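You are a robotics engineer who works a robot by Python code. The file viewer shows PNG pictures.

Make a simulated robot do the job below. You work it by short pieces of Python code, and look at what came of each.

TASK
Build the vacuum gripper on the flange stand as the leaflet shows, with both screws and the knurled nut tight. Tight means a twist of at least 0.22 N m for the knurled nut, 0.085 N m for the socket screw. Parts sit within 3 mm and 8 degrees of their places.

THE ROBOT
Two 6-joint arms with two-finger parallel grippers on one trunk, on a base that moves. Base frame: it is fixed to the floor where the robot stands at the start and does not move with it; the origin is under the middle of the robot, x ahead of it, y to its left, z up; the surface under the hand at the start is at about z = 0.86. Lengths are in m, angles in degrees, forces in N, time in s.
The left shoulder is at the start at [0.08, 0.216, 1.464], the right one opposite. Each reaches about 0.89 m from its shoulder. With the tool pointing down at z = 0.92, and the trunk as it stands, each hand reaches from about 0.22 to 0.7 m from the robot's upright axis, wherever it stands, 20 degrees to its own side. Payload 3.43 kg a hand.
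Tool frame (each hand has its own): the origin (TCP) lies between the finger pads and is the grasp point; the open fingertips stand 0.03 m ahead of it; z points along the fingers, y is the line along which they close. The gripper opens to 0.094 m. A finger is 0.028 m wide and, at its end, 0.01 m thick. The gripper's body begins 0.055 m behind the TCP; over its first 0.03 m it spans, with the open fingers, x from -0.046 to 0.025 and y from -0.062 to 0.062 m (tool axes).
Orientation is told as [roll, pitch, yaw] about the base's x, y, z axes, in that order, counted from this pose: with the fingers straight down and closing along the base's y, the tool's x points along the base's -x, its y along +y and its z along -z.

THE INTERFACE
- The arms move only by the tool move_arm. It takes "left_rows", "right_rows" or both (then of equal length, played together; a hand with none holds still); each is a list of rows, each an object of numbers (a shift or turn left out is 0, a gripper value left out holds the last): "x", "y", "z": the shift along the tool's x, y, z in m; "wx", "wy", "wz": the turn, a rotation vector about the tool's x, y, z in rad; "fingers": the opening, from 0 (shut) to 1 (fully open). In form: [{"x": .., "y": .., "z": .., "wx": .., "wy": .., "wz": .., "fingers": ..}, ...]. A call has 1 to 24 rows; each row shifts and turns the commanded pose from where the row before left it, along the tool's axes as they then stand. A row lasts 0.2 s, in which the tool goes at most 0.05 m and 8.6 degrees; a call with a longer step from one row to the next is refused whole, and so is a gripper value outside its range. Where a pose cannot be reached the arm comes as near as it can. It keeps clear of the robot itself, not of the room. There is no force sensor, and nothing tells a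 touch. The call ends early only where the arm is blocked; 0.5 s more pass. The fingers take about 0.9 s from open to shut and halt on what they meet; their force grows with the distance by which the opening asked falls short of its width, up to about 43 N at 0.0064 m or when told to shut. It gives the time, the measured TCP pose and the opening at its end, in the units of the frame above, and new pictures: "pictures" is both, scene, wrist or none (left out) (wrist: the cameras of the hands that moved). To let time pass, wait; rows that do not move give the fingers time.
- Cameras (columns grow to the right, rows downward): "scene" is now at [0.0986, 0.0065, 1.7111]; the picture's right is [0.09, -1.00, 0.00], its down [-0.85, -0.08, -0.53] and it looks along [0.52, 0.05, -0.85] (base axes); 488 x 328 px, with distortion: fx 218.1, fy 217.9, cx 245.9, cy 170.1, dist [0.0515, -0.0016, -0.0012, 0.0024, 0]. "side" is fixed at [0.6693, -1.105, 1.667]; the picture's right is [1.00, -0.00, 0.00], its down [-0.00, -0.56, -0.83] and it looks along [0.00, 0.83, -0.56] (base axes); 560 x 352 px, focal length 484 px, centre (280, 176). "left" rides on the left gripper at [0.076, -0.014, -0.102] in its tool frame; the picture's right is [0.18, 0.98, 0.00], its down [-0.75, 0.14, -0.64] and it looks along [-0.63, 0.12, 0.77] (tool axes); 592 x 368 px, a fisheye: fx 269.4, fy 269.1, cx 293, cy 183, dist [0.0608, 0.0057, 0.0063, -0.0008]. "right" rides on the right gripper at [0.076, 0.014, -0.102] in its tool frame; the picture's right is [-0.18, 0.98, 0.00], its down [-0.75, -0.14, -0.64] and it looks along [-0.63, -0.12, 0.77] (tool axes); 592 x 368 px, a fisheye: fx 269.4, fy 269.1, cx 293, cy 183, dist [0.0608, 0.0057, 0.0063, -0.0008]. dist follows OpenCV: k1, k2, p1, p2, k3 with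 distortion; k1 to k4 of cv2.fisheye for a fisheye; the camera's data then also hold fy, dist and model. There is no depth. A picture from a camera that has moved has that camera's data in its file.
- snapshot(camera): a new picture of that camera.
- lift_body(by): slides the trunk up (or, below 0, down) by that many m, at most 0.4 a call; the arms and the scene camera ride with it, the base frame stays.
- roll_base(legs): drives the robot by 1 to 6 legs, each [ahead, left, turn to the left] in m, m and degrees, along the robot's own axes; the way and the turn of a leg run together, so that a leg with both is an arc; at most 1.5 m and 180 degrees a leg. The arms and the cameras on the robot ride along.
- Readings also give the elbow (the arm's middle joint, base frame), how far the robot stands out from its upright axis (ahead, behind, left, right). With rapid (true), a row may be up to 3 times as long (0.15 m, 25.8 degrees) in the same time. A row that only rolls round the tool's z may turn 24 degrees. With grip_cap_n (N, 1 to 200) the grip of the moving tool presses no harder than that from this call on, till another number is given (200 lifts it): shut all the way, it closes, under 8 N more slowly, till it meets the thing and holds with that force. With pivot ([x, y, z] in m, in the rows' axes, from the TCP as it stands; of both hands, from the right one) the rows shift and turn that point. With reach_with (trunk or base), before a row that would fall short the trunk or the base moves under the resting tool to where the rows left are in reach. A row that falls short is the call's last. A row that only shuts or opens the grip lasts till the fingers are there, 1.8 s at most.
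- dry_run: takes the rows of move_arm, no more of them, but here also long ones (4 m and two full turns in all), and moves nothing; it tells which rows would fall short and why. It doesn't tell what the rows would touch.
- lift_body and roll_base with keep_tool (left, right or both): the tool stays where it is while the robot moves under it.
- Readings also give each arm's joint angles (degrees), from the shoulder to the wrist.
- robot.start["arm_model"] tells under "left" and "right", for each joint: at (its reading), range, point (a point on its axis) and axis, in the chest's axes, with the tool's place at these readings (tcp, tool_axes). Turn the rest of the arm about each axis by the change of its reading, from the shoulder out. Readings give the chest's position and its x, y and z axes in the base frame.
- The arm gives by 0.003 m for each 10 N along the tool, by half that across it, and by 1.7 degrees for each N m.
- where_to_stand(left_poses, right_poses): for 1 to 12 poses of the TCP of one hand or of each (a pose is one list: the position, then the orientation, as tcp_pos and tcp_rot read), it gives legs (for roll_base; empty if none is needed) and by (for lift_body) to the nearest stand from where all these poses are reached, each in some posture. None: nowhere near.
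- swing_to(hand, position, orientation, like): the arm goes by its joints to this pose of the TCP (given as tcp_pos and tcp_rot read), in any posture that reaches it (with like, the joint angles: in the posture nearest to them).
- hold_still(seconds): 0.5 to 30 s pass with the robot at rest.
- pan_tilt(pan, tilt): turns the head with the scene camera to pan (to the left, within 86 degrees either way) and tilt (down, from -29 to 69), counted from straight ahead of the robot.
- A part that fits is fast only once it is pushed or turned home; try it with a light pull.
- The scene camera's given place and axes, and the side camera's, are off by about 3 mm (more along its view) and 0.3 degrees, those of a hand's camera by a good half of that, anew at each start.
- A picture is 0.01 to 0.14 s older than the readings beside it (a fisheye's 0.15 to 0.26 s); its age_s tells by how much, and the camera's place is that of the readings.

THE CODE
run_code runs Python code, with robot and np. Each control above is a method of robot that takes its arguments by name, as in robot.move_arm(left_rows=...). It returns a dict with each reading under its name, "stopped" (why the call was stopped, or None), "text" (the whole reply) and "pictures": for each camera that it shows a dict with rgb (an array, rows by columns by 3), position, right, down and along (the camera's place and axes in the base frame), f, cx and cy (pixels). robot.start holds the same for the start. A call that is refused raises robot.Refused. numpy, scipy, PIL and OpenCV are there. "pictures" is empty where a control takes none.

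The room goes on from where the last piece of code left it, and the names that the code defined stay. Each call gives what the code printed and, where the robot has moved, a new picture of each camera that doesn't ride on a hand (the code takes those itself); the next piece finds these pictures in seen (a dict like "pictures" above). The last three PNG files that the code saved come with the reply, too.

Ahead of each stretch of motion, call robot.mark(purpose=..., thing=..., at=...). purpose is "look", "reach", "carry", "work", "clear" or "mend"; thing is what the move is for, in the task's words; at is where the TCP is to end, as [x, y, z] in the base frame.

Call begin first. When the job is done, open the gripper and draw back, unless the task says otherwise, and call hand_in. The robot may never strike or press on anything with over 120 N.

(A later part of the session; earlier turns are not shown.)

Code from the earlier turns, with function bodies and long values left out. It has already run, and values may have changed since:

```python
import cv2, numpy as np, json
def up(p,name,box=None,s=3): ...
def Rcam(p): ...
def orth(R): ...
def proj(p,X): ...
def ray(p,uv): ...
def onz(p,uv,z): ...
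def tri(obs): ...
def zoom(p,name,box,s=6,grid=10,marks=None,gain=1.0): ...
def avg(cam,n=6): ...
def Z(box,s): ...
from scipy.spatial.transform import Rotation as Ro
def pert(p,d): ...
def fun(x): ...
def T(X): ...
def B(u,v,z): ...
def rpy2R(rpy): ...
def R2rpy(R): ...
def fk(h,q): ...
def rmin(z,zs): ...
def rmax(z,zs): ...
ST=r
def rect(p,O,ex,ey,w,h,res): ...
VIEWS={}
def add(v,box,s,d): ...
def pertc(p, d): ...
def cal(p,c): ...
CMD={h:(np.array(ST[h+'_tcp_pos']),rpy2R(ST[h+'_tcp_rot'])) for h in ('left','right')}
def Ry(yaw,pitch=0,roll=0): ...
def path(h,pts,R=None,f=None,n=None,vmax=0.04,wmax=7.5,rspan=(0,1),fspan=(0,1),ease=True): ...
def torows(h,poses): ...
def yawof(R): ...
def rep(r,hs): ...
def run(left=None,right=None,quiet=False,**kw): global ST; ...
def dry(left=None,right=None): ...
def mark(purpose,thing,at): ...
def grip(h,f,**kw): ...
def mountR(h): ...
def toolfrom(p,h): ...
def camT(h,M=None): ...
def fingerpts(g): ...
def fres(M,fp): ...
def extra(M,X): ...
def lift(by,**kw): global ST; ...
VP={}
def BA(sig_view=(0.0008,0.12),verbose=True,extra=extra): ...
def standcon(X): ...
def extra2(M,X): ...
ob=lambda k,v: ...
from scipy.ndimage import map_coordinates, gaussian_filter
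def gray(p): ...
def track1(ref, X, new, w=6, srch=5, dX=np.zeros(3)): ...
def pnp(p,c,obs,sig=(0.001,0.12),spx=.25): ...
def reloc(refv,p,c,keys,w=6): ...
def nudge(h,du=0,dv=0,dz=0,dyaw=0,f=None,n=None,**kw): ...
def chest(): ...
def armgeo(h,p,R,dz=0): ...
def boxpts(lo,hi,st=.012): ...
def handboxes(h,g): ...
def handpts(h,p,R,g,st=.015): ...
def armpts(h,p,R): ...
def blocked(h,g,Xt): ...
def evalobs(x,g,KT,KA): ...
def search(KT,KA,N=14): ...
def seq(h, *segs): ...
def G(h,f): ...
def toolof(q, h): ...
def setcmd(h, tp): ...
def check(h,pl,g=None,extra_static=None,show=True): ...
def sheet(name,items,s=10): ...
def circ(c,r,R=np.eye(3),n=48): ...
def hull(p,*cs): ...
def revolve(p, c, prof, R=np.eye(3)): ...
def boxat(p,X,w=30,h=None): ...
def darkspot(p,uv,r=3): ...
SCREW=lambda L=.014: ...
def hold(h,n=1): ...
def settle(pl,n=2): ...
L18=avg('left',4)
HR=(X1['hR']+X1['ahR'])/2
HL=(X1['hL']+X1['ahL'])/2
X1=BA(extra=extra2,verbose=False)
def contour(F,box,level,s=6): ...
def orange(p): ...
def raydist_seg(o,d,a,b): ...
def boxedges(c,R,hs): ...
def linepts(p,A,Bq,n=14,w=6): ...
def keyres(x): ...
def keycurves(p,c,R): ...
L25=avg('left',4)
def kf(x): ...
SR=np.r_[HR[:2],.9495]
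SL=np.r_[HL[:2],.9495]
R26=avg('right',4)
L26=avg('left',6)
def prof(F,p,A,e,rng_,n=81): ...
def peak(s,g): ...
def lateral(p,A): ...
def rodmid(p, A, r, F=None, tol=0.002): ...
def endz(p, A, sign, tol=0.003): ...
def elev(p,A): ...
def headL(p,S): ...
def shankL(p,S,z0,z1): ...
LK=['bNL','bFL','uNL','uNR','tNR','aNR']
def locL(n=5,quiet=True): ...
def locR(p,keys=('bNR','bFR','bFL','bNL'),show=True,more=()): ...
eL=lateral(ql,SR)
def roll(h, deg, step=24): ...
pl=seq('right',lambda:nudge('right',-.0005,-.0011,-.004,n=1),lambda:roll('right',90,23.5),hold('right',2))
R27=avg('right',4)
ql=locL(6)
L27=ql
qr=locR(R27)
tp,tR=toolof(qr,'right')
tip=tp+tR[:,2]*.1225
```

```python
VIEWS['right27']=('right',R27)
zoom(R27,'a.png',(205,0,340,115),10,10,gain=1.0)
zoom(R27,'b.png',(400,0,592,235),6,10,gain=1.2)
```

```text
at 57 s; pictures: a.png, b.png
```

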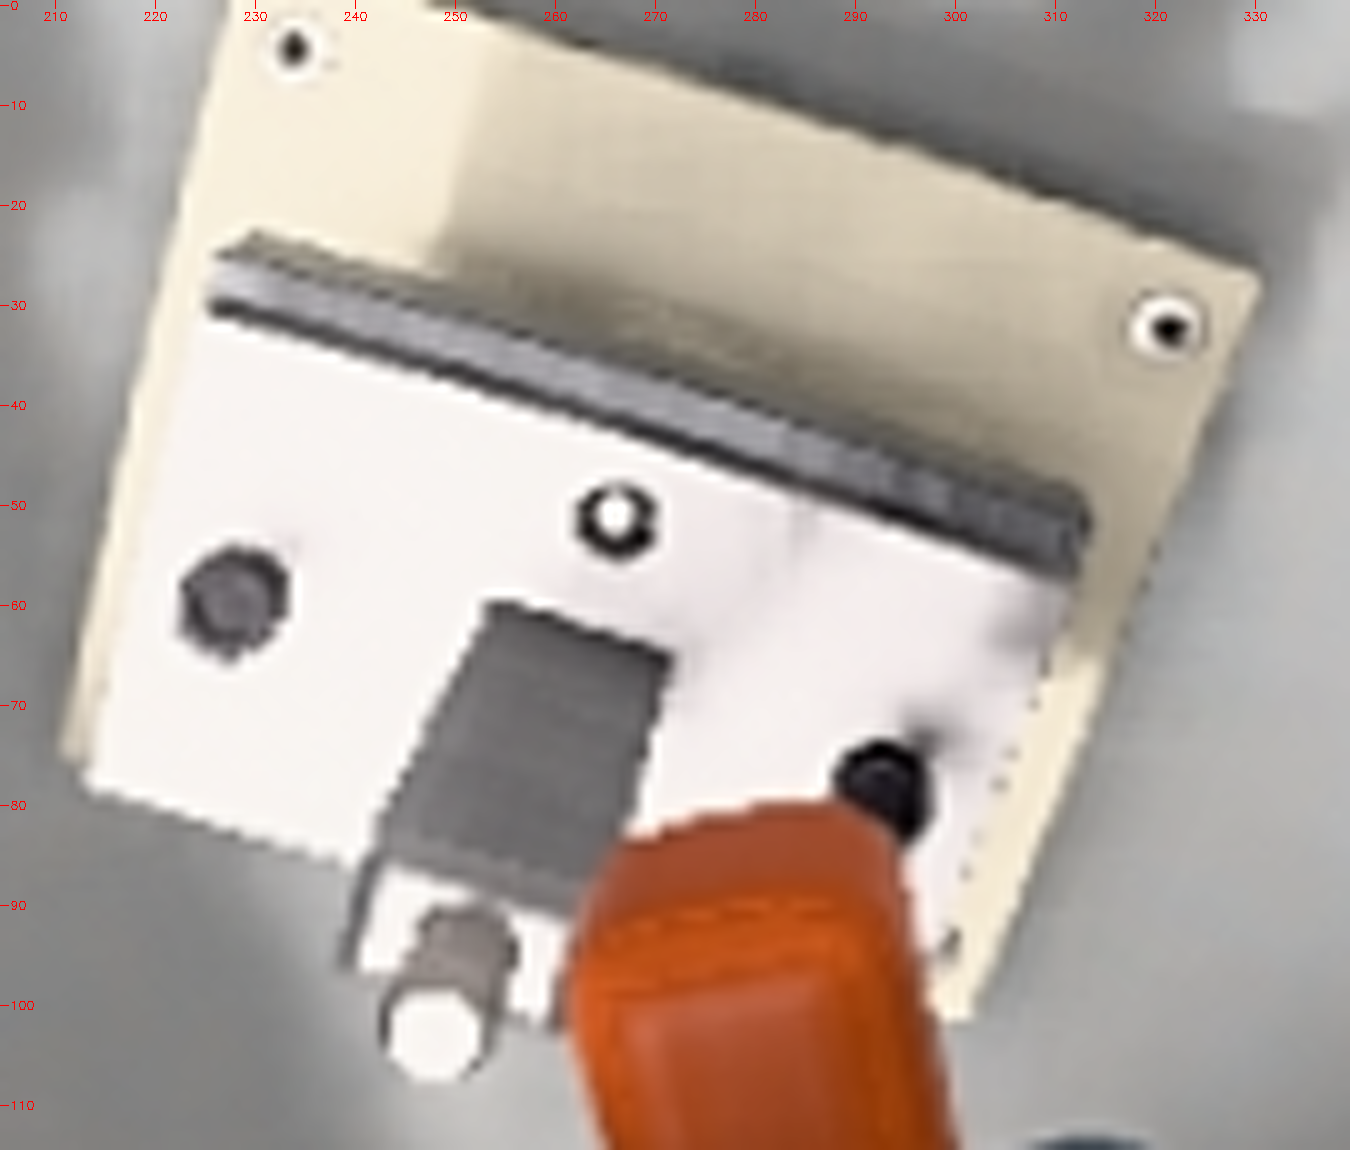

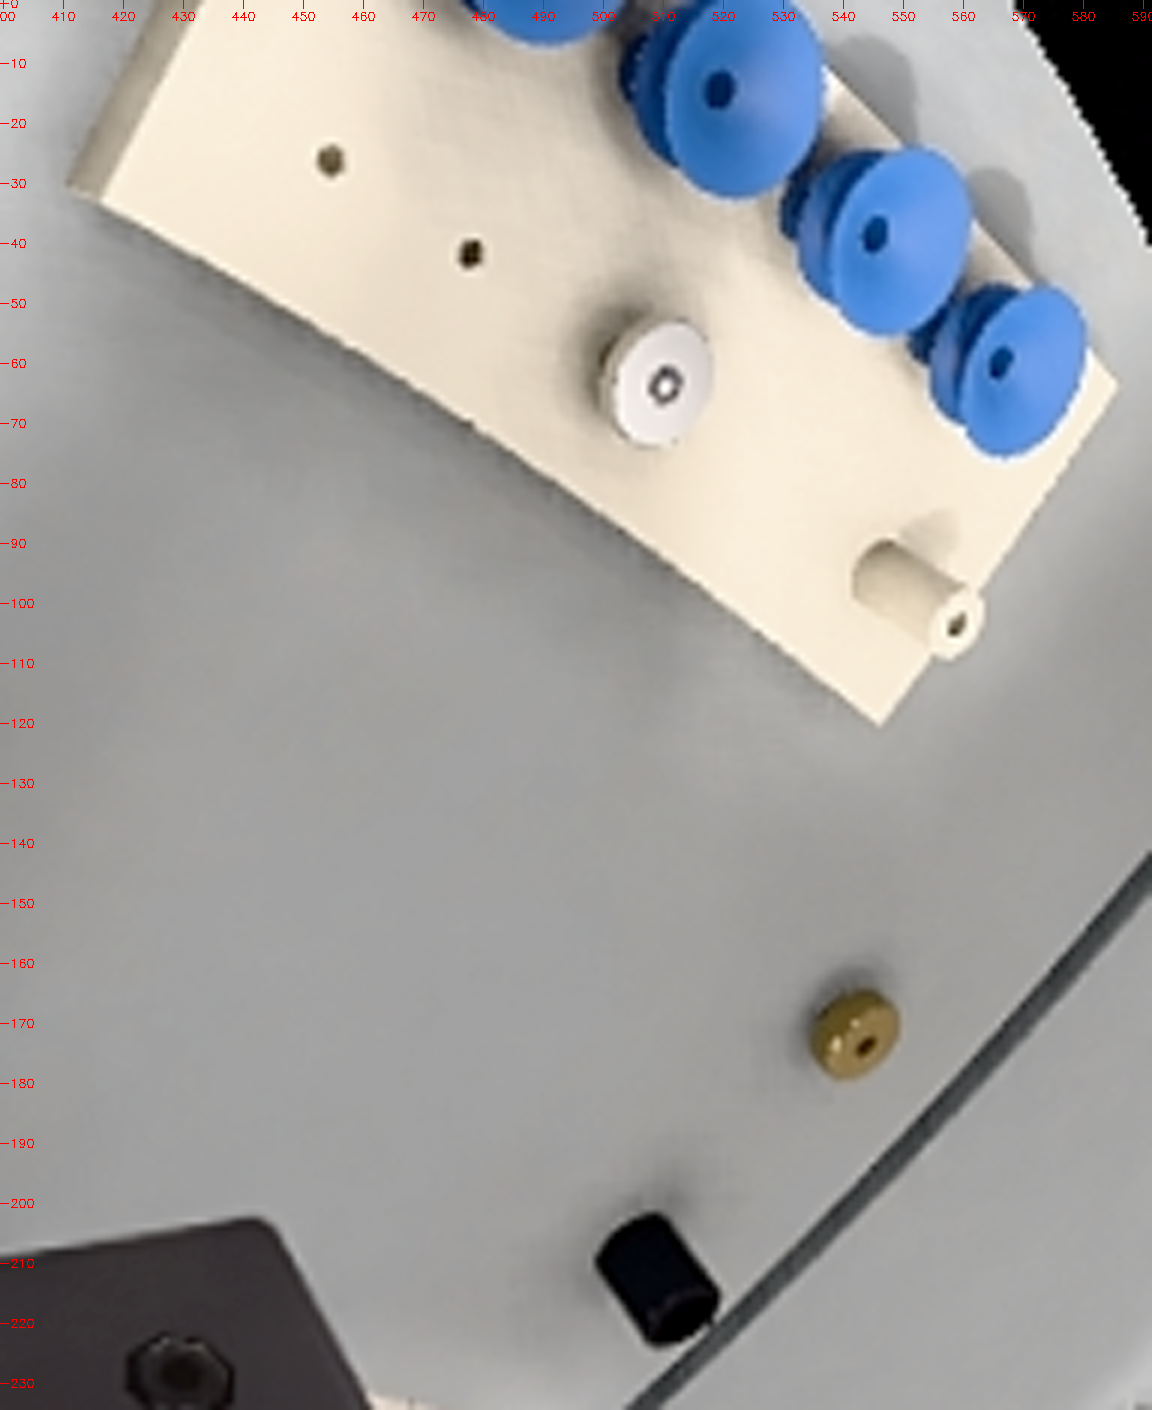

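```python
add('right27',(205,0),10,dict(bFL=(294,49),bFR=(1170,329),cFR=(1264,278),cNR=(971,1021),ahF=(617,520),aNL=(81,788),aFL=(207,316),aFR=(1076,584),tFL=(215,254),tFR=(1093,520),studtop=(434,1035)))
add('right27',(400,0),6,dict(trayNL=(99,201),trayNR=(879,727),trayFR=(1120,385),sh2=(471,253),wash=(665,386),keyhold=(957,624),ch2=(720,89),ch3=(875,235),ch4=(1001,362),nut=(866,1046),slv=(686,1318)))
X1=BA(extra=extra2,verbose=False)
qr=VP['right27']; tp,tR=toolof(qr,'right'); print(T(tp),R2rpy(tR),T(tp+tR[:,2]*.1215))
hd=onz(qr,(292.9,79.0),.949)[0]; print('head by this view',T(hd),'SR',T(SR),'ahF',T(X1['ahF']))
ey=tR[:,1].copy(); ey[2]=0
SRy=SR+ey*((hd-SR)@ey)    # along the hand's y take the head as this camera sees it
st=np.r_[(X1['ahR'][:2]+X1['ahL'][:2])/2,1.025]; X1s=onz(qr,ob('studtop','right27'),1.025)[0]; print('stud',T(X1s),T(st))
def relocR(p,ref,pts,w=5):
    obs=[]
    for Xk in pts:
        uv,sc=track1(ref,Xk,cal(p,'right'),w,4)
        if sc>.88: obs.append((Xk,uv))
    q,res,d=pnp(p,'right',obs,sig=(.001,.12),spx=.15); return q,len(obs),np.abs(res).max()
REF_R=VP['right27']; PTS_R=[onz(REF_R,ob(k,'right27'),X1[k][2])[0] for k in ('bFR','ahF','cFR','aNL','sh2','wash','trayNL','keyhold')]+[X1s,onz(REF_R,(227.9,59.7),.95)[0]]
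LK=['bNL','bFL','uNL','uNR','tNR']
LKEY=.1215
def measure(S,Sy,ref,pts,show=True):
    ql=locL(4); p=avg('right',3); qr,n,mx=relocR(p,ref,pts); tp,tR=toolof(qr,'right'); tip=tp+tR[:,2]*LKEY
    hl,hw,hz=headL(ql,S) if tip[2]>S[2]+.002 else (np.nan,)*3
    sh=shankL(ql,S,max(tip[2]+.002,S[2]+.004),max(tip[2]+.03,S[2]+.035))
    tz=endz(ql,np.r_[S[:2],tip[2]-.001],-1,.0025)+.002*elev(ql,tip) if tip[2]>S[2]+.004 else np.nan
    e=lateral(ql,S); y=tR[:,1]
    m=dict(ql=ql,qr=qr,tp=tp,tR=tR,tip=tip,lat=sh[0],slope=sh[1],hl=hl,hz=hz,tz=tz,e=e,y=y,dy=(tip-Sy)[:2]@y[:2],axlat=(tip-S)@e)
    if show: print('n %d res %.2f | axis at tip'%(n,mx),T(tip),'| axis lat %.2f dy %.2f | shank lat %.2f slope %.2f w %.2f | head lat %.2f top %.4f tip z %.4f'%(m['axlat']*1e3,m['dy']*1e3,sh[0]*1e3,sh[1],sh[2]*1e3,hl*1e3,hz,tz))
    return m
def corr(m,hl,ytip=-.0002):
    d=np.linalg.solve(np.array([m['e'][:2],m['y'][:2]]),[hl-m['lat'],-(m['dy']+ytip)]); return np.r_[d,0]
m=measure(SR,SRy,REF_R,PTS_R); d=corr(m,.0003); print('corr',T(d))
run(right=settle(path('right',[CMD['right'][0]+d+[0,0,-.010]],n=2),2))
m=measure(SR,SRy,REF_R,PTS_R); print('corr',T(corr(m,.0003)))
zoom(m['ql'],'c.png',(55,30,115,80),14,10,gain=1.2)
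```

```text
[ 0.5393 -0.1402  1.0862] [  -0.1473    0.0186 -125.3184] [ 0.5392 -0.14    0.9647]
head by this view [ 0.5397 -0.1404  0.949 ] SR [ 0.5385 -0.1406  0.9495] ahF [ 0.5547 -0.1099  0.9402]
stud [ 0.5386 -0.1097  1.025 ] [ 0.5386 -0.1095  1.025 ]
n 10 res 0.02 | axis at tip [ 0.5392 -0.1399  0.9647] | axis lat 0.93 dy -0.68 | shank lat 1.83 slope -0.70 w 4.60 | head lat 0.33 top 0.9503 tip z 0.9650
corr [-0.0008 -0.0015  0.    ]
right T [ 0.5389 -0.1422  1.0763] rot [0.0, 0.0, -125.2] gap 0.015 err mm [ 0.6 -0.1  0.8] deg [ 0.  -0.  -0.2] q [-45.6, 31.8, 0.0, 76.8, 0.1, -108.6, -162.9]
t 57.5 stopped None trunk [-0.835, 0.005]
n 10 res 0.23 | axis at tip [ 0.5389 -0.1422  0.9549] | axis lat -0.72 dy 1.20 | shank lat -0.20 slope 0.09 w 4.58 | head lat 0.40 top 0.9500 tip z 0.9554
corr [-0.0002  0.001   0.    ]
at 58 s; pictures: scene, side, c.png
```

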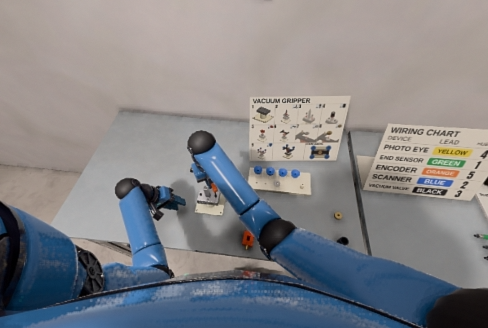

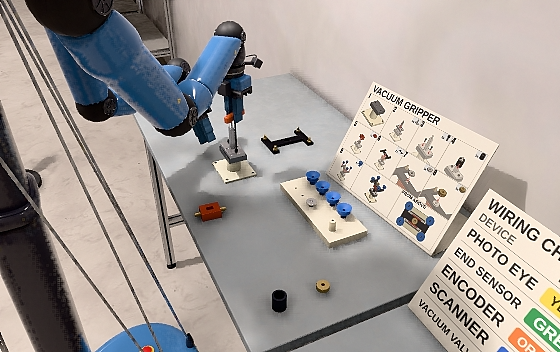

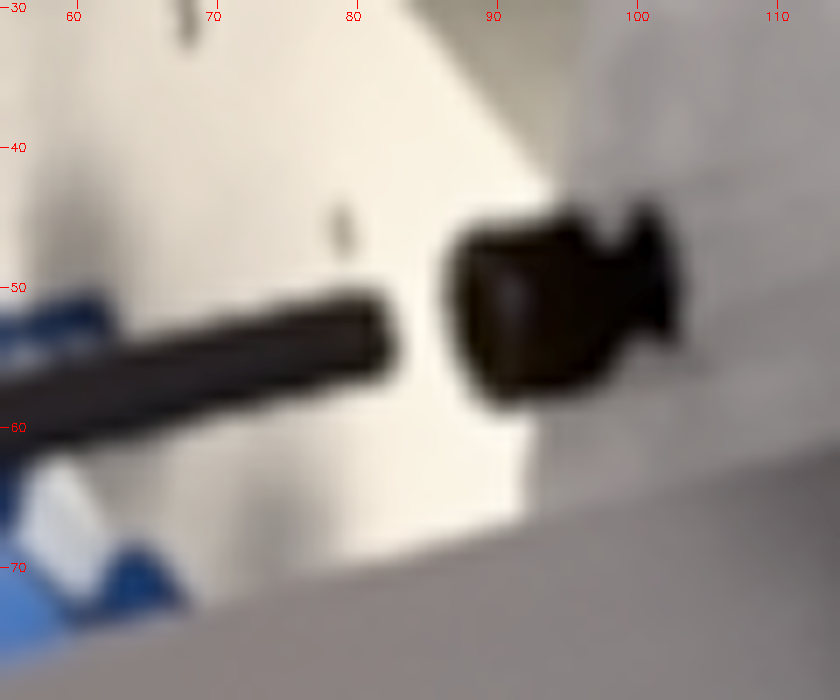

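```python
def shanktab(p,S,zs):
    return np.array([[z,*(np.array(rodmid(p,np.r_[S[:2],z],.0023,F=gray(p),tol=.0028))*[1e3,1e3,1])] for z in zs])
print(np.round(shanktab(m['ql'],SR,np.arange(.957,.968,.001)),3).T)
run(right=settle(nudge('right',-.0002,.0009,-.0025,n=1),2))
m=measure(SR,SRy,REF_R,PTS_R); print('corr',T(corr(m,.00035)),T(CMD['right'][0]))
print(np.round(shanktab(m['ql'],SR,np.arange(.955,.966,.001)),3).T)
zoom(m['ql'],'c.png',(55,30,115,80),14,10,gain=1.2)
```

```text
[[  0.957   0.958   0.959   0.96    0.961   0.962   0.963   0.964   0.965   0.966   0.967   0.968]
 [ -0.219  -0.205  -0.169  -0.214  -0.21   -0.185  -0.219  -0.225  -0.222  -0.173  -0.161  -0.109]
 [  4.667   4.523   4.67    4.682   4.426   4.576   4.642   4.465   4.526   4.628   4.573   4.524]
 [138.449 145.314 131.943 136.369 128.99  115.925 123.683 126.33  120.603 111.296 101.698  58.028]]
right T [ 0.5385 -0.1427  1.0743] rot [0.0, 0.0, -125.2] gap 0.015 err mm [ 0.4 -1.5  1.3] deg [ 0.  -0.  -0.2] q [-45.7, 31.9, 0.0, 76.2, 0.1, -108.1, -162.8]
t 58.2 stopped None trunk [-0.835, 0.005]
n 10 res 0.16 | axis at tip [ 0.5387 -0.1411  0.9522] | axis lat -0.14 dy 0.14 | shank lat 0.49 slope 0.25 w 4.54 | head lat 0.36 top 0.9460 tip z nan
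corr [-0.0001 -0.0001  0.    ] [ 0.5381 -0.1412  1.073 ]
[[  0.955   0.956   0.957   0.958   0.959   0.96    0.961   0.962   0.963   0.964   0.965   0.966]
 [  0.405   0.426   0.49    0.44    0.435   0.484   0.509   0.507   0.532   0.54    0.558   0.537]
 [  4.385   4.579   4.62    4.449   4.49    4.553   4.566   4.6     4.55    4.572   4.731   4.682]
 [149.682 149.68  145.755 146.218 132.579 129.08  120.035 115.134 121.043 121.489 126.604 119.18 ]]
at 58 s; pictures: scene, side, c.png
```

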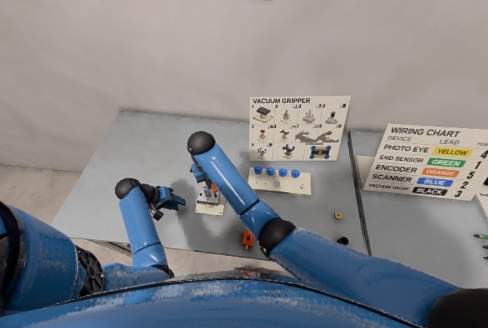

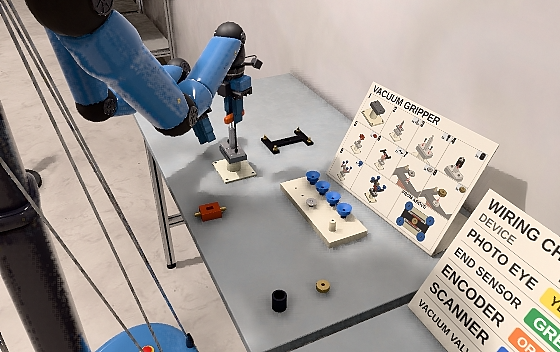

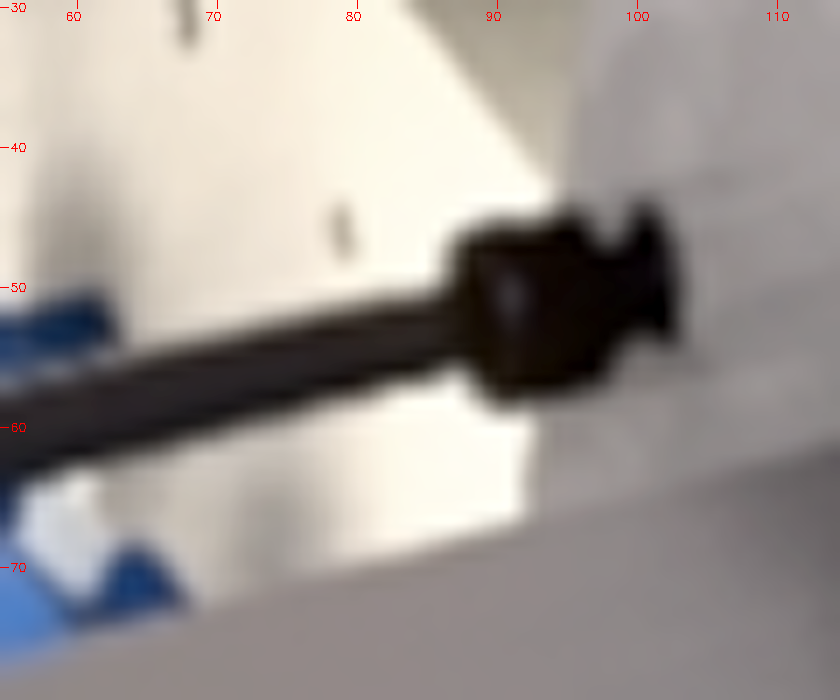

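```python
def headmeas(ql,S):
    # height of the head from its lower edge and its sides, with the key in it
    out=[]
    e=lateral(ql,S); F=gray(ql); d=S-ql['position']; d[2]=0; d/=np.linalg.norm(d)
    for sgn in (-1,1):
        A=S+e*(sgn*.0035+.0003)+d*.0015
        s,v=prof(F,ql,np.r_[A[:2],.948],np.array([0,0,1.]),.006,121); out.append(.948+peak(s,np.gradient(v,s))[0])
    return out
print('head',headmeas(m['ql'],SR))
z0=CMD['right'][0][2]
run(right=settle(nudge('right',0,0,-.0045,n=2),1))
m1=measure(SR,SRy,REF_R,PTS_R); print('head',headmeas(m1['ql'],SR))
run(right=settle(roll('right',-60,10),1))
m2=measure(SR,SRy,REF_R,PTS_R); print('head',headmeas(m2['ql'],SR))
sheet('c.png',[(x['ql'],np.array([72,36,108,66]),[],1.3) for x in (m,m1,m2)],13)
```

```text
head [np.float64(0.9504649113061162), np.float64(0.9507228348078545)]
right T [ 0.5392 -0.1415  1.0707] rot [-0.2, -0.2, -125.3] gap 0.015 err mm [ 1.1 -0.3  2.2] deg [-0.   0.3 -0.3] q [-45.6, 32.0, 0.0, 75.6, 0.3, -107.7, -162.8]
t 58.9 stopped None trunk [-0.835, 0.005]
n 10 res 0.16 | axis at tip [ 0.539  -0.1404  0.9506] | axis lat 0.48 dy -0.35 | shank lat 0.63 slope 0.07 w 4.59 | head lat nan top nan tip z nan
head [np.float64(0.9503380780439629), np.float64(0.9504250172326341)]
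right T [ 0.5383 -0.1406  1.0687] rot [0.1, -0.5, 174.9] gap 0.015 err mm [0.2 0.6 0.2] deg [-0.1  0.5 -0.1] q [-45.6, 31.8, 0.0, 75.5, 0.4, -107.4, -103.0]
t 60.5 stopped None trunk [-0.835, 0.005]
n 2 res 0.54 | axis at tip [ 0.541  -0.136   0.9476] | axis lat 4.80 dy -5.43 | shank lat 0.40 slope 0.18 w 4.50 | head lat nan top nan tip z nan
head [np.float64(0.9502177200392774), np.float64(0.950352217868676)]
at 60 s; pictures: scene, side, c.png
```

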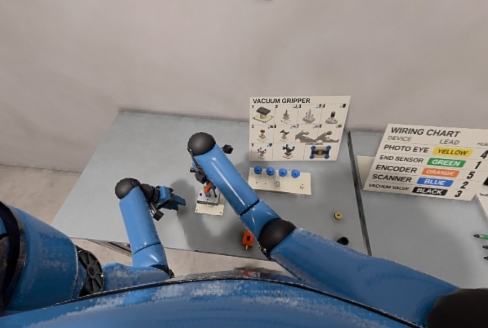

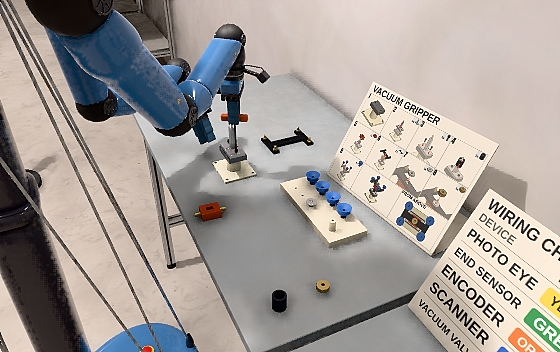

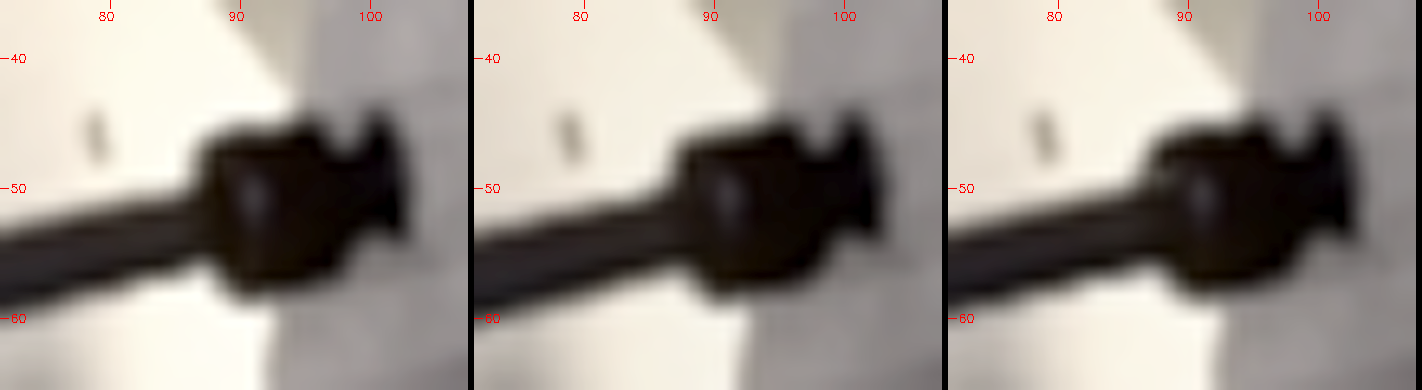

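```python
p=m2['qr']; praw=avg('right',3); q=locR(praw); tp,tR=toolof(q,'right'); print(T(tp),T(tp+tR[:,2]*LKEY),R2rpy(tR))
if (tp+tR[:,2]*LKEY)[2]<.949:
    pl=seq('right',lambda:path('right',[CMD['right'][0]+eL*.0004+[0,0,-.0015]],n=1),lambda:roll('right',-270,23),hold('right',1))
    run(right=pl)
    praw=avg('right',3); q=locR(praw); tp,tR=toolof(q,'right'); print(T(tp),T(tp+tR[:,2]*LKEY),R2rpy(tR))
    ql=locL(6); print('head',headmeas(ql,SR),'shank',shankL(ql,SR,.954,.985))
    sheet('c.png',[(x,np.array([72,36,108,66]),[],1.3) for x in (m['ql'],m2['ql'],ql)],13)
    sheet('a.png',[(R27,np.array([250,60,330,220]),[],1.2),(praw,np.array([250,60,330,220]),[],1.2)],6)
```

```text
['bNR', 'bFR'] [ 2.6  -2.79 -2.71  0.81] [-0.9 -0.3 -0. ] [ 0.04  0.04 -0.37]
[ 0.5403 -0.1408  1.0685] [ 0.5397 -0.1401  0.9471] [ -0.1544  -0.3978 175.282 ]
right T [ 0.5367 -0.1416  1.0679] rot [0.0, 0.2, -95.0] gap 0.015 err mm [-1.6 -0.6  0.9] deg [ 0.2 -0.  -0. ] q [-45.8, 31.6, 0.0, 75.7, 0.1, -107.1, 167.0]
t 63.4 stopped None trunk [-0.835, 0.005]
Traceback (most recent call last):
  File "code55", line 37, in locR
    q,res,d=pnp(p,'right',[o[:2] for o in obs]+list(more),sig=(.0008,.1),spx=.2)
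            ~~~^^^^^^^^^^^^^^^^^^^^^^^^^^^^^^^^^^^^^^^^^^^^^^^^^^^^^^^^^^^^^^^^^
  File "code22", line 17, in pnp
    s=least_squares(f,np.zeros(6),x_scale=1e-3,loss='soft_l1',f_scale=2)
  File "code22", line 16, in <lambda>
    f=lambda d:np.r_[d[:3]/sig[0],d[3:]/np.radians(sig[1]),(proj(pertc(p,MOUNT[c]+d),Xs)-uv).ravel()/spx]
                                                            ~~~~^^^^^^^^^^^^^^^^^^^^^^^^
  File "code2", line 7, in proj
    c=(X-p['position'])@orth(Rcam(p)).T
       ~^~~~~~~~~~~~~~
ValueError: operands could not be broadcast together with shapes (1,0) (3,)
at 63 s; pictures: scene, side
```

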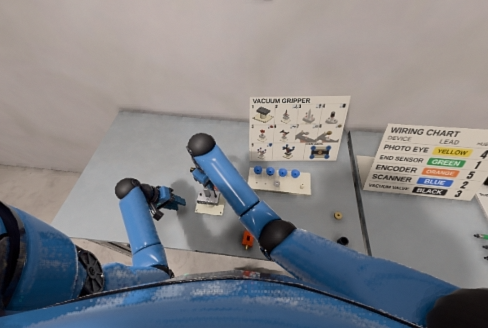

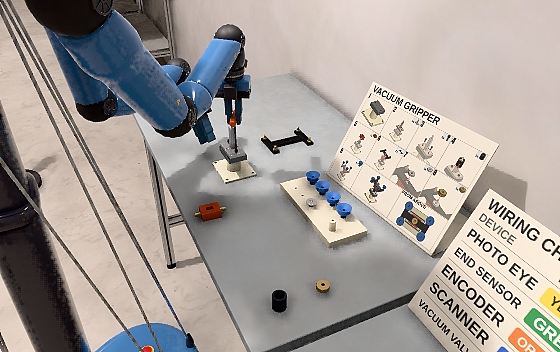

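```python
p2=avg('right',3); ql=locL(6); print('head',headmeas(ql,SR),'shank',shankL(ql,SR,.954,.985))
q=cal(p2,'right')
sheet('a.png',[(x,np.array([190,0,400,220]),[proj(q,X1[k]) for k in ('bNR','bFR','bFL','bNL','cNR','cFR','cNL','cFL')],1.2) for x in (praw,p2)],3)
sheet('c.png',[(x,np.array([72,36,108,66]),[],1.3) for x in (m['ql'],m2['ql'],ql)],13)
print(praw['age_s'],p2['age_s'],praw['position'],p2['position'])
```

```text
head [np.float64(0.9495616799655094), np.float64(0.9495830712959494)] shank (np.float64(0.00034661686088002986), np.float64(-0.3492076770550888), np.float64(0.005072442640551921), np.int64(18), np.float64(5.984022940351411e-05))
0.235 0.235 [0.5683 0.1775 1.1719] [0.5683 0.1775 1.1719]
at 63 s; pictures: a.png, c.png
```

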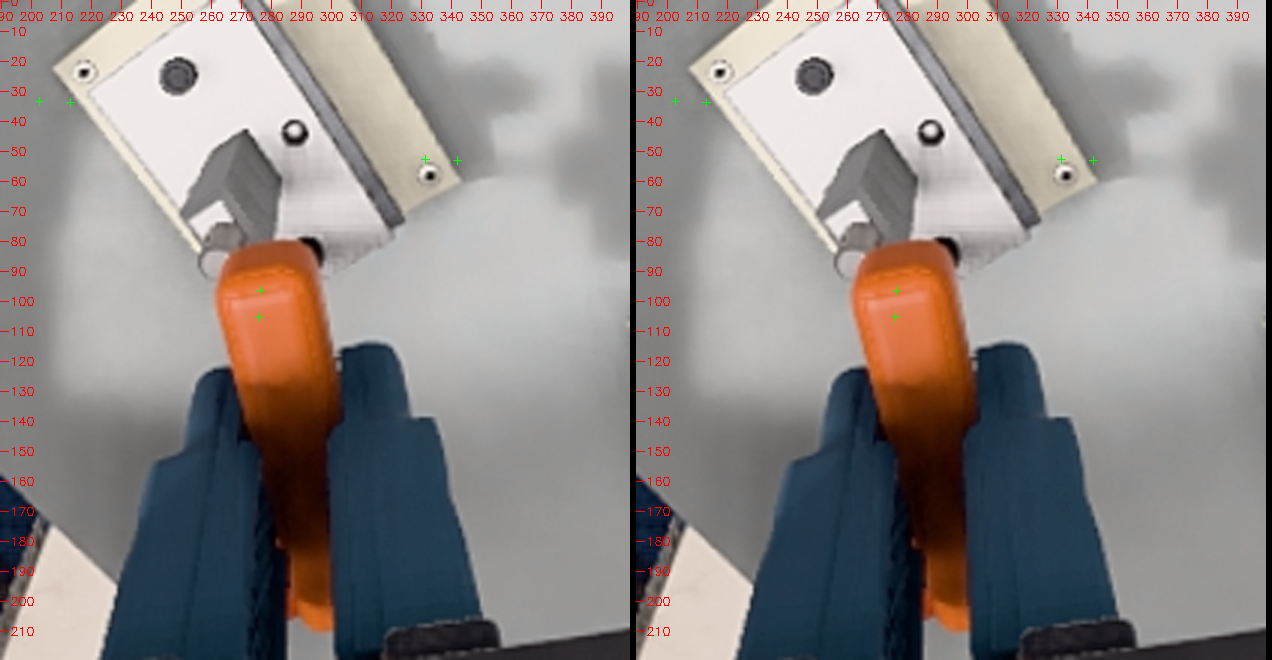

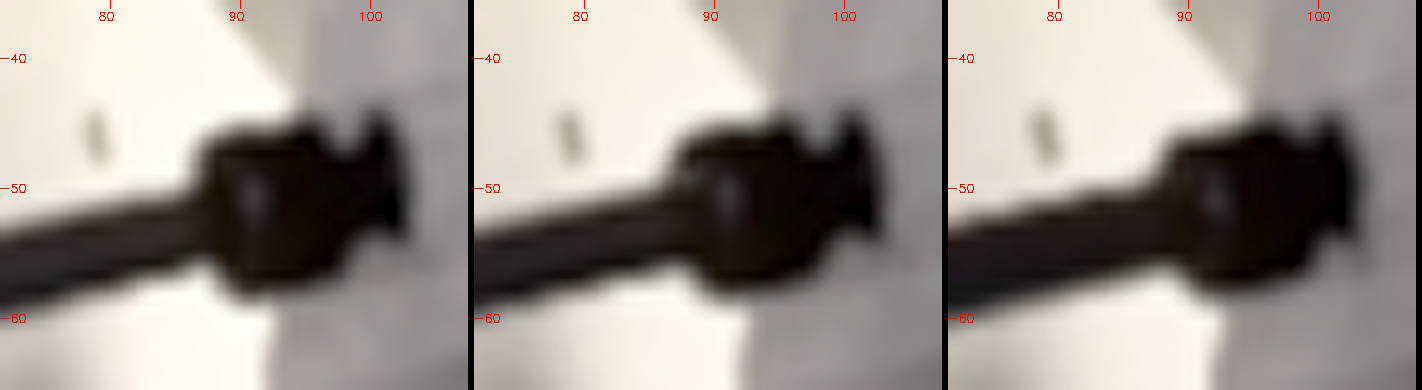

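```python
def wind(h,deg): return roll(h,deg,23.9)
pl=seq('right',lambda:nudge('right',0,0,.0052,dyaw=3,n=1),hold('right',1),lambda:wind('right',300),hold('right',3))
run(right=pl)
m=measure(SR-[0,0,.0007],SRy,REF_R,PTS_R); print('corr',T(corr(m,.00035)),T(CMD['right'][0]))
print(np.round(shanktab(m['ql'],SR,np.arange(.953,.964,.001)),3).T,headmeas(m['ql'],SR))
zoom(m['ql'],'c.png',(55,30,115,80),14,10,gain=1.2)
q=m['qr']; sheet('a.png',[(q,np.array([190,0,400,130]),[proj(q,x) for x in PTS_R],1.2)],6)
```

```text
right T [ 0.5389 -0.1413  1.0737] rot [-0.1, 0.1, -152.2] gap 0.015 err mm [ 0.5 -0.3  1.5] deg [ 0.1 -0.  -0.2] q [-45.8, 31.9, 0.0, 76.2, 0.0, -107.9, -135.8]
t 67.1 stopped None trunk [-0.835, 0.005]
n 5 res 0.32 | axis at tip [ 0.5394 -0.1405  0.9517] | axis lat 0.78 dy -0.49 | shank lat 1.27 slope -0.25 w 4.95 | head lat 0.22 top 0.9451 tip z nan
corr [-0.0006 -0.0007  0.    ] [ 0.5384 -0.141   1.0722]
[[  0.953   0.954   0.955   0.956   0.957   0.958   0.959   0.96    0.961   0.962   0.963   0.964]
 [  1.281   1.354   1.428   1.261   1.21    1.317   1.291   1.177   1.149   1.217   1.14    1.12 ]
 [  4.948   4.807   4.98    4.994   4.854   4.947   5.001   4.879   4.96    5.008   4.899   4.877]
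 [152.016 143.143 151.987 146.23  137.713 122.829 130.829 118.365  94.821 103.586 110.249  99.433]] [np.float64(0.9494165769396756), np.float64(0.9493880600749359)]
at 67 s; pictures: scene, side, c.png, a.png
```

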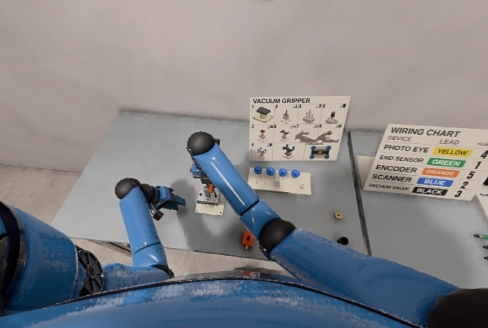

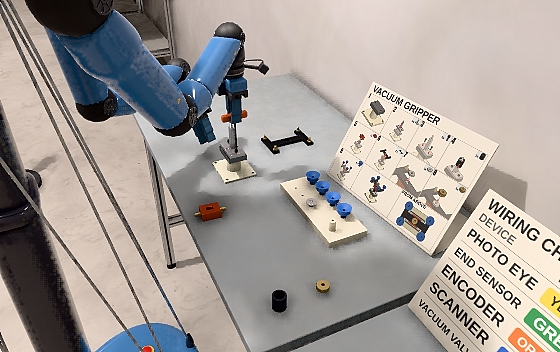

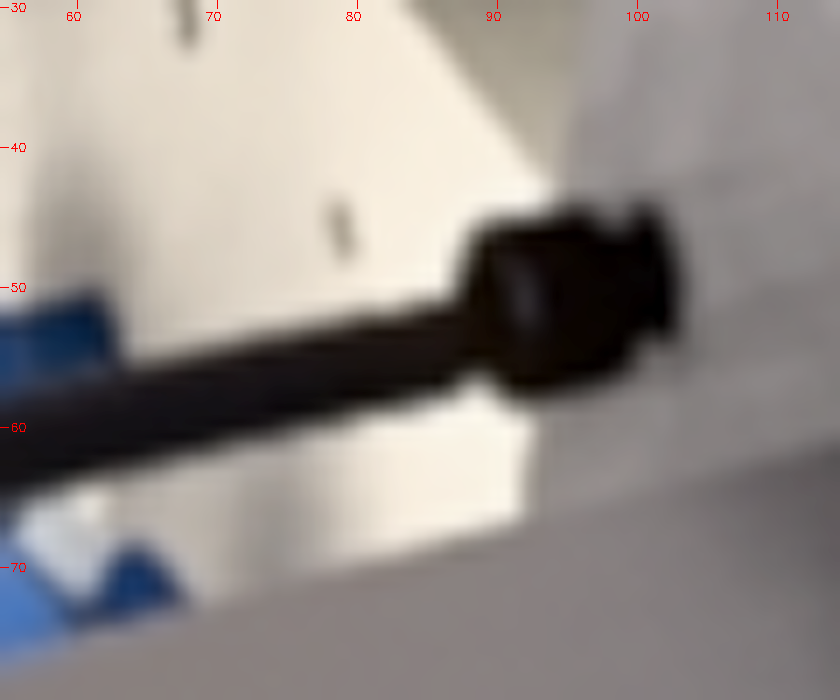

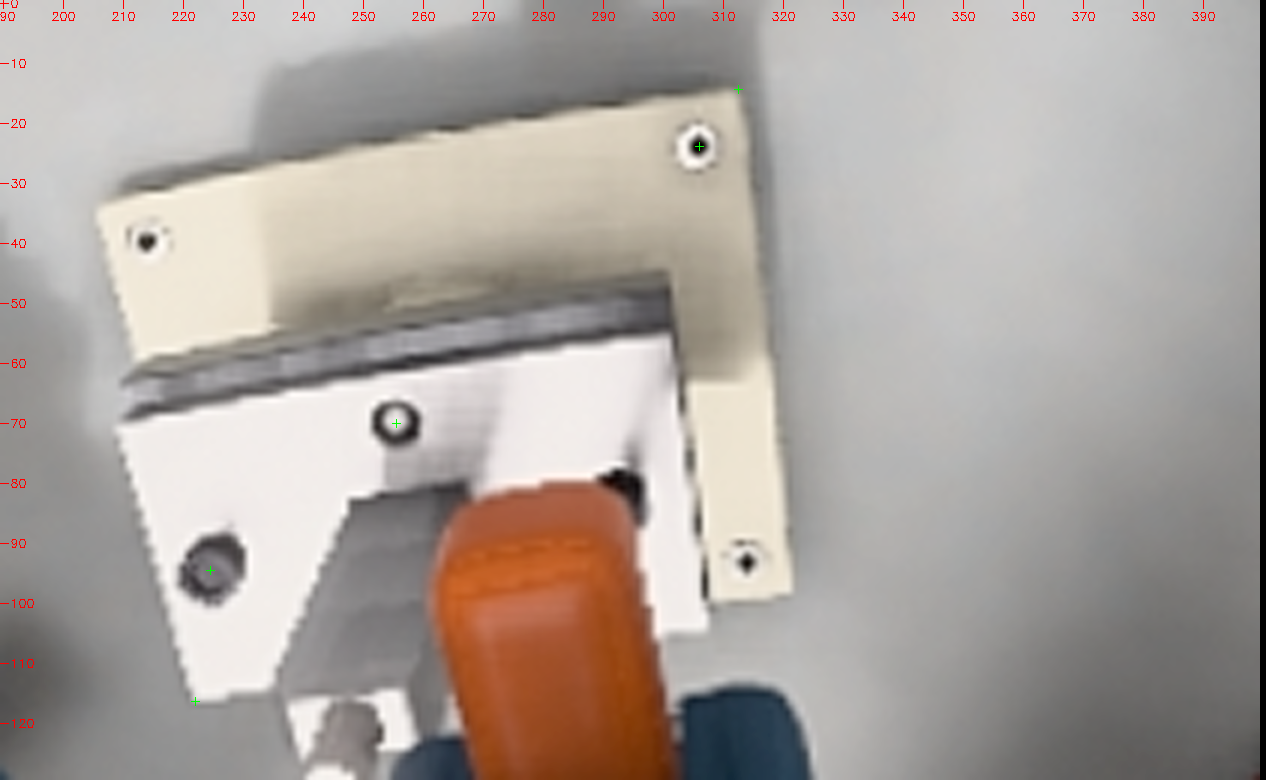

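```python
REF_R2=m['qr']; PTS_R2=[onz(REF_R2,darkspot(REF_R2,proj(REF_R2,X1[k])[0],2),X1[k][2])[0] for k in ('bFR','bFL','bNR')]+[PTS_R[1],PTS_R[-1],X1['cFL'],X1['cFR']]
def hmean(ql,S): return float(np.mean(headmeas(ql,S)))
HH=[hmean(m['ql'],SR)]
def stroke(m,S,hl,depth,deg=303,slow=True):
    d=corr(m,hl); d*=min(1,.0015/max(np.linalg.norm(d),1e-9))
    if np.linalg.norm(d)<.00025: d*=0
    p0=CMD['right'][0]
    pl=seq('right',lambda:[(p0+d+[0,0,-.0005],CMD['right'][1],None),(p0+d+[0,0,-depth*.5],CMD['right'][1],None),(p0+d+[0,0,-depth],CMD['right'][1],None)],
       lambda:roll('right',-20,10),lambda:roll('right',-(deg-20),23.9),hold('right',1))
    return run(right=pl)
def back(up_,deg=300):
    return run(right=seq('right',lambda:nudge('right',0,0,up_,dyaw=3,n=1),hold('right',1),lambda:wind('right',deg),hold('right',2)),quiet=True)
stroke(m,SR,.0003,.0060)
ql=locL(5); HH.append(hmean(ql,SR)); print(HH)
back(.0052)
m=measure(SR-[0,0,.0014],SRy,REF_R2,PTS_R2); print('corr',T(corr(m,.0003)),T(CMD['right'][0]),hmean(m['ql'],SR))
sheet('c.png',[(x,np.array([72,36,108,66]),[],1.3) for x in (ql,m['ql'])],16)
```

```text
right T [ 0.5378 -0.1414  1.0673] rot [0.0, 0.2, -95.4] gap 0.015 err mm [0.1 0.3 1.1] deg [ 0.2 -0.  -0.4] q [-45.8, 31.4, 0.0, 75.8, 0.0, -106.9, 167.3]
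t 71.0 stopped None trunk [-0.835, 0.005]
[0.9494023185073057, 0.9488310872963635]
n 7 res 0.32 | axis at tip [ 0.5392 -0.1412  0.9517] | axis lat 0.14 dy 0.23 | shank lat 0.20 slope -0.15 w 4.93 | head lat 0.08 top 0.9441 tip z nan
corr [0.0001 0.     0.    ] [ 0.5377 -0.1417  1.0714] 0.9488559984315718
at 75 s; pictures: scene, side, c.png
```

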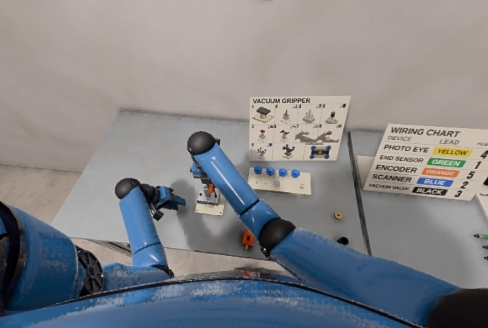

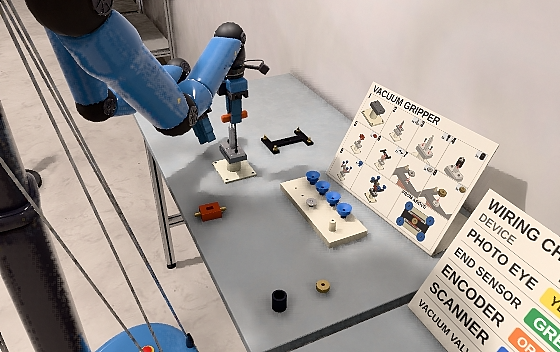

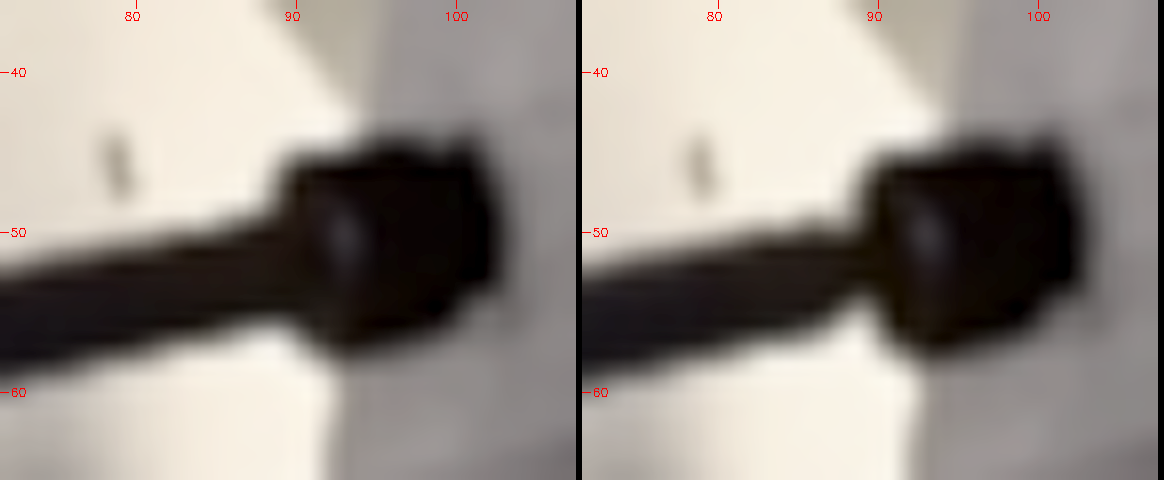

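```python
def top(): return HH[-1]-.0005
def cycle(m,S,Sy,ref,pts,hl,deg=303,ins=.0036,**kw):
    depth=m['tip'][2]-(top()-ins)
    assert .003<depth<.009,depth
    r=stroke(m,S,hl,depth,deg)
    ql=locL(5); HH.append(hmean(ql,S)); print('head',np.round(HH,5))
    back(.0048)
    m=measure(np.r_[S[:2],top()],Sy,ref,pts); print('corr',T(corr(m,hl)),T(CMD['right'][0]))
    return m,ql,r
for i in range(2):
    m,ql,r=cycle(m,SR,SRy,REF_R2,PTS_R2,.00025)
    if HH[-2]-HH[-1]<.0004 or r['right_finger_gap']>.0155: break
sheet('c.png',[(x,np.array([72,36,108,66]),[],1.3) for x in (ql,m['ql'])],16)
```

```text
right T [ 0.539  -0.1414  1.067 ] rot [-0.2, 0.1, -94.9] gap 0.015 err mm [1.3 0.3 2.6] deg [0.1 0.2 0.1] q [-45.7, 31.6, 0.0, 75.4, 0.2, -106.9, 166.9]
t 78.5 stopped None trunk [-0.835, 0.005]
head [0.9494 0.9488 0.9479]
n 7 res 0.16 | axis at tip [ 0.5391 -0.1418  0.95  ] | axis lat -0.30 dy 0.83 | shank lat -0.24 slope -0.16 w 4.84 | head lat 0.24 top 0.9434 tip z nan
corr [0.0001 0.0006 0.    ] [ 0.5377 -0.1417  1.0692]
right T [ 0.5381 -0.1413  1.0658] rot [-0.1, 0.0, -95.3] gap 0.015 err mm [ 0.2 -0.3  2.8] deg [ 0.   0.1 -0.3] q [-45.7, 31.7, 0.0, 75.0, 0.1, -106.7, 167.2]
t 86.0 stopped None trunk [-0.835, 0.005]
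head [0.9494 0.9488 0.9479 0.9473]
n 7 res 0.36 | axis at tip [ 0.5383 -0.1401  0.948 ] | axis lat 0.20 dy -0.93 | shank lat 0.26 slope 0.19 w 4.91 | head lat nan top nan tip z nan
corr [ 0.0009 -0.0011  0.    ] [ 0.5378 -0.141   1.0678]
at 90 s; pictures: scene, side, c.png
```

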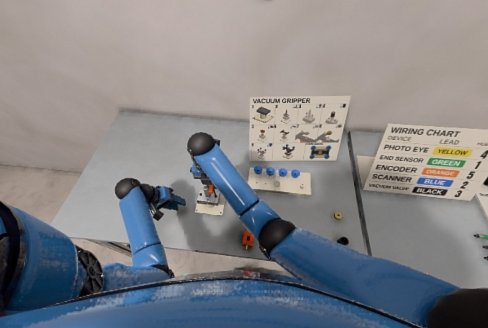

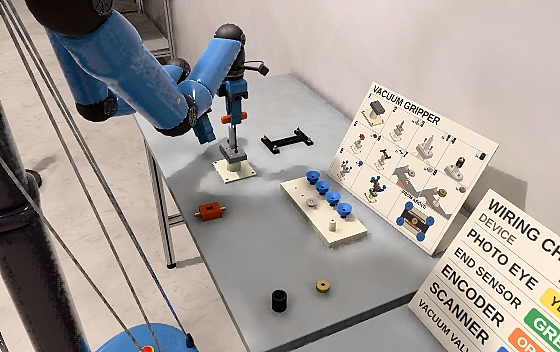

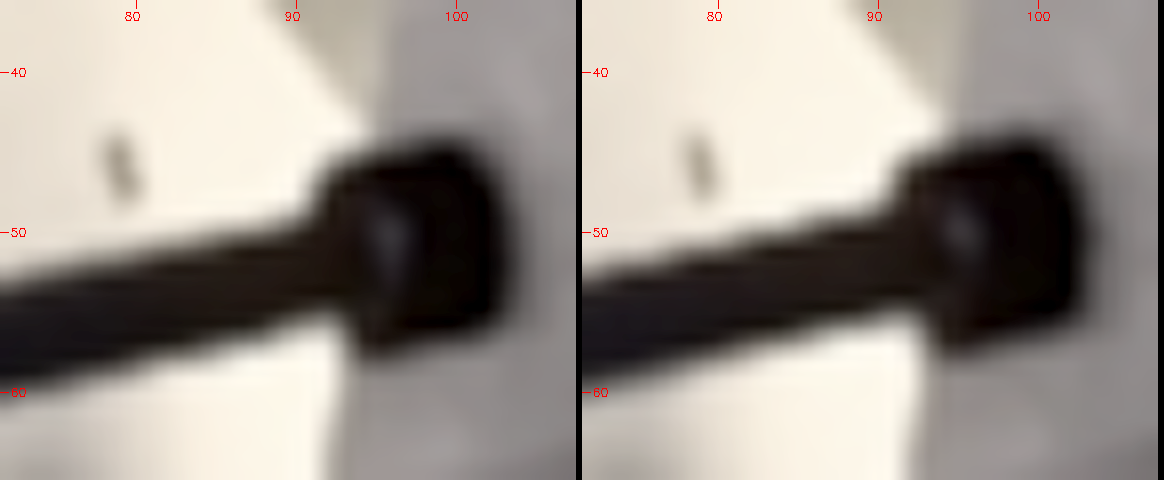

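```python
def headcurves(p,S,zt,lat=.00025):
    c=np.r_[S[:2],zt]+lateral(p,S)*lat
    return revolve(p,c,[[(.00425,-.005),(.00425,-.0005),(.0038,0)]])
def darkedge(p,S,lat=.00025):
    # lower rim of the head on the side facing the camera, as a height
    d=p['position']-S; d[2]=0; d/=np.linalg.norm(d); A=np.r_[S[:2],.942]+lateral(p,S)*lat+d*.00425
    s,v=prof(gray(p),p,A,np.array([0,0,1.]),.004,121); return .942+peak(s,-np.gradient(v,s))[0]
print('lower rim now',darkedge(m['ql'],SR))
q0=reloc('left9',L25,'left',LK,6); print('left screw as placed',darkedge(q0,SL,0),hmean(q0,SL),headL(q0,SL))
qh=VP['left9']
sheet('c.png',[(m['ql'],np.array([84,38,110,62]),headcurves(m['ql'],SR,.9468),1.3),(q0,np.array([84,38,110,62]),headcurves(q0,SR,.9501),1.3),(L18 if False else qh,np.array([84,38,110,62]),[proj(qh,circ(X1['ahR'],.0033)),proj(qh,circ(X1['ahR'],.00425))],1.3)],18)
```

```text
lower rim now 0.940778774071489
left res [-0.04 -0.04  0.01  0.02  0.11 -0.03 -0.01  0.03 -0.07  0.  ] d mm [ 0.2 -0.5 -0.4] [ 0.04  0.   -0.05]
left screw as placed 0.9409483320437714 0.950781098970247 (np.float64(7.382692939624826e-05), np.float64(0.009124329013064852), np.float64(0.9503663463886259))
at 90 s; pictures: c.png
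```

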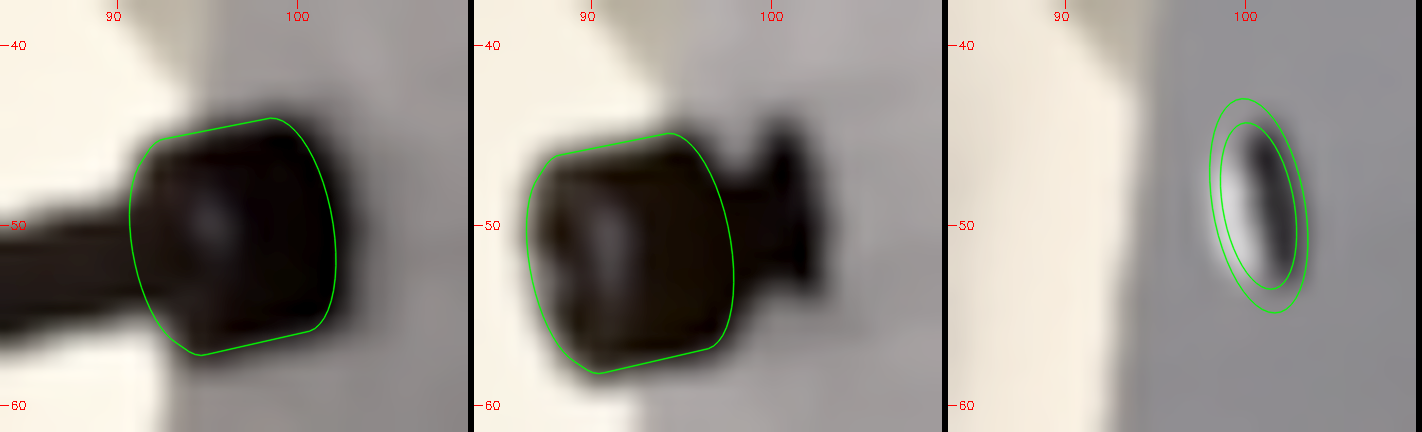

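```python
def enter(m,hl,deg,gain=.6,ins=.003,**kw):
    d=corr(m,hl)*gain; depth=m['tip'][2]-(top()-ins); assert .003<depth<.009,depth
    if np.linalg.norm(d)<.00025: d*=0
    p0,R=CMD['right']
    pl=seq('right',lambda:[(p0+d+[0,0,-.0002],R,0.0),(p0+d+[0,0,-depth*.5],R,None),(p0+d+[0,0,-depth],R,None)],lambda:roll('right',-20,10),lambda:roll('right',-(deg-20),23.9))
    return run(right=pl,**kw)
def creep(lim=-95,g0=.0152,step=24):
    # turn on in steps till the handle pries the fingers apart or the wrist is at its end
    while True:
        j7=ST['right_joint angles'][6]; room=167.5-j7
        if ST['right_finger_gap']>g0+.0006: return 'pried'
        if room<3: return 'end'
        r=run(right=roll('right',-min(step,room),24),quiet=True); print('j7',r['right_joint angles'][6],'gap',r['right_finger_gap'],'t',r['time'])
r=enter(m,.00025,187,grip_cap_n=6)
G0=r['right_finger_gap']; assert G0<.0162
res=creep(g0=G0); print(res)
ql=locL(5); HH.append(hmean(ql,SR)); print(np.round(HH,5),darkedge(ql,SR))
p2=avg('right',3)
sheet('a.png',[(R27,np.array([240,60,340,220]),[],1.2),(p2,np.array([240,60,340,220]),[],1.2)],6)
sheet('c.png',[(ql,np.array([74,38,110,62]),headcurves(ql,SR,top()),1.3)],18)
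```

```text
right T [ 0.538  -0.1428  1.0646] rot [0.3, 0.1, 20.8] gap 0.0152 err mm [-0.3 -1.1  0.9] deg [ 0.2  0.2 -0.2] q [-45.6, 31.5, 0.0, 75.2, 0.2, -106.6, 50.9]
t 92.6 stopped None trunk [-0.835, 0.005]
j7 74.6 gap 0.0152 t 93.3
j7 98.8 gap 0.0153 t 94.0
j7 122.2 gap 0.0152 t 94.9
j7 146.5 gap 0.0152 t 95.6
j7 167.8 gap 0.0153 t 96.2
end
[0.9494 0.9488 0.9479 0.9473 0.9468] 0.9404363861051027
at 96 s; pictures: scene, side, a.png, c.png
```

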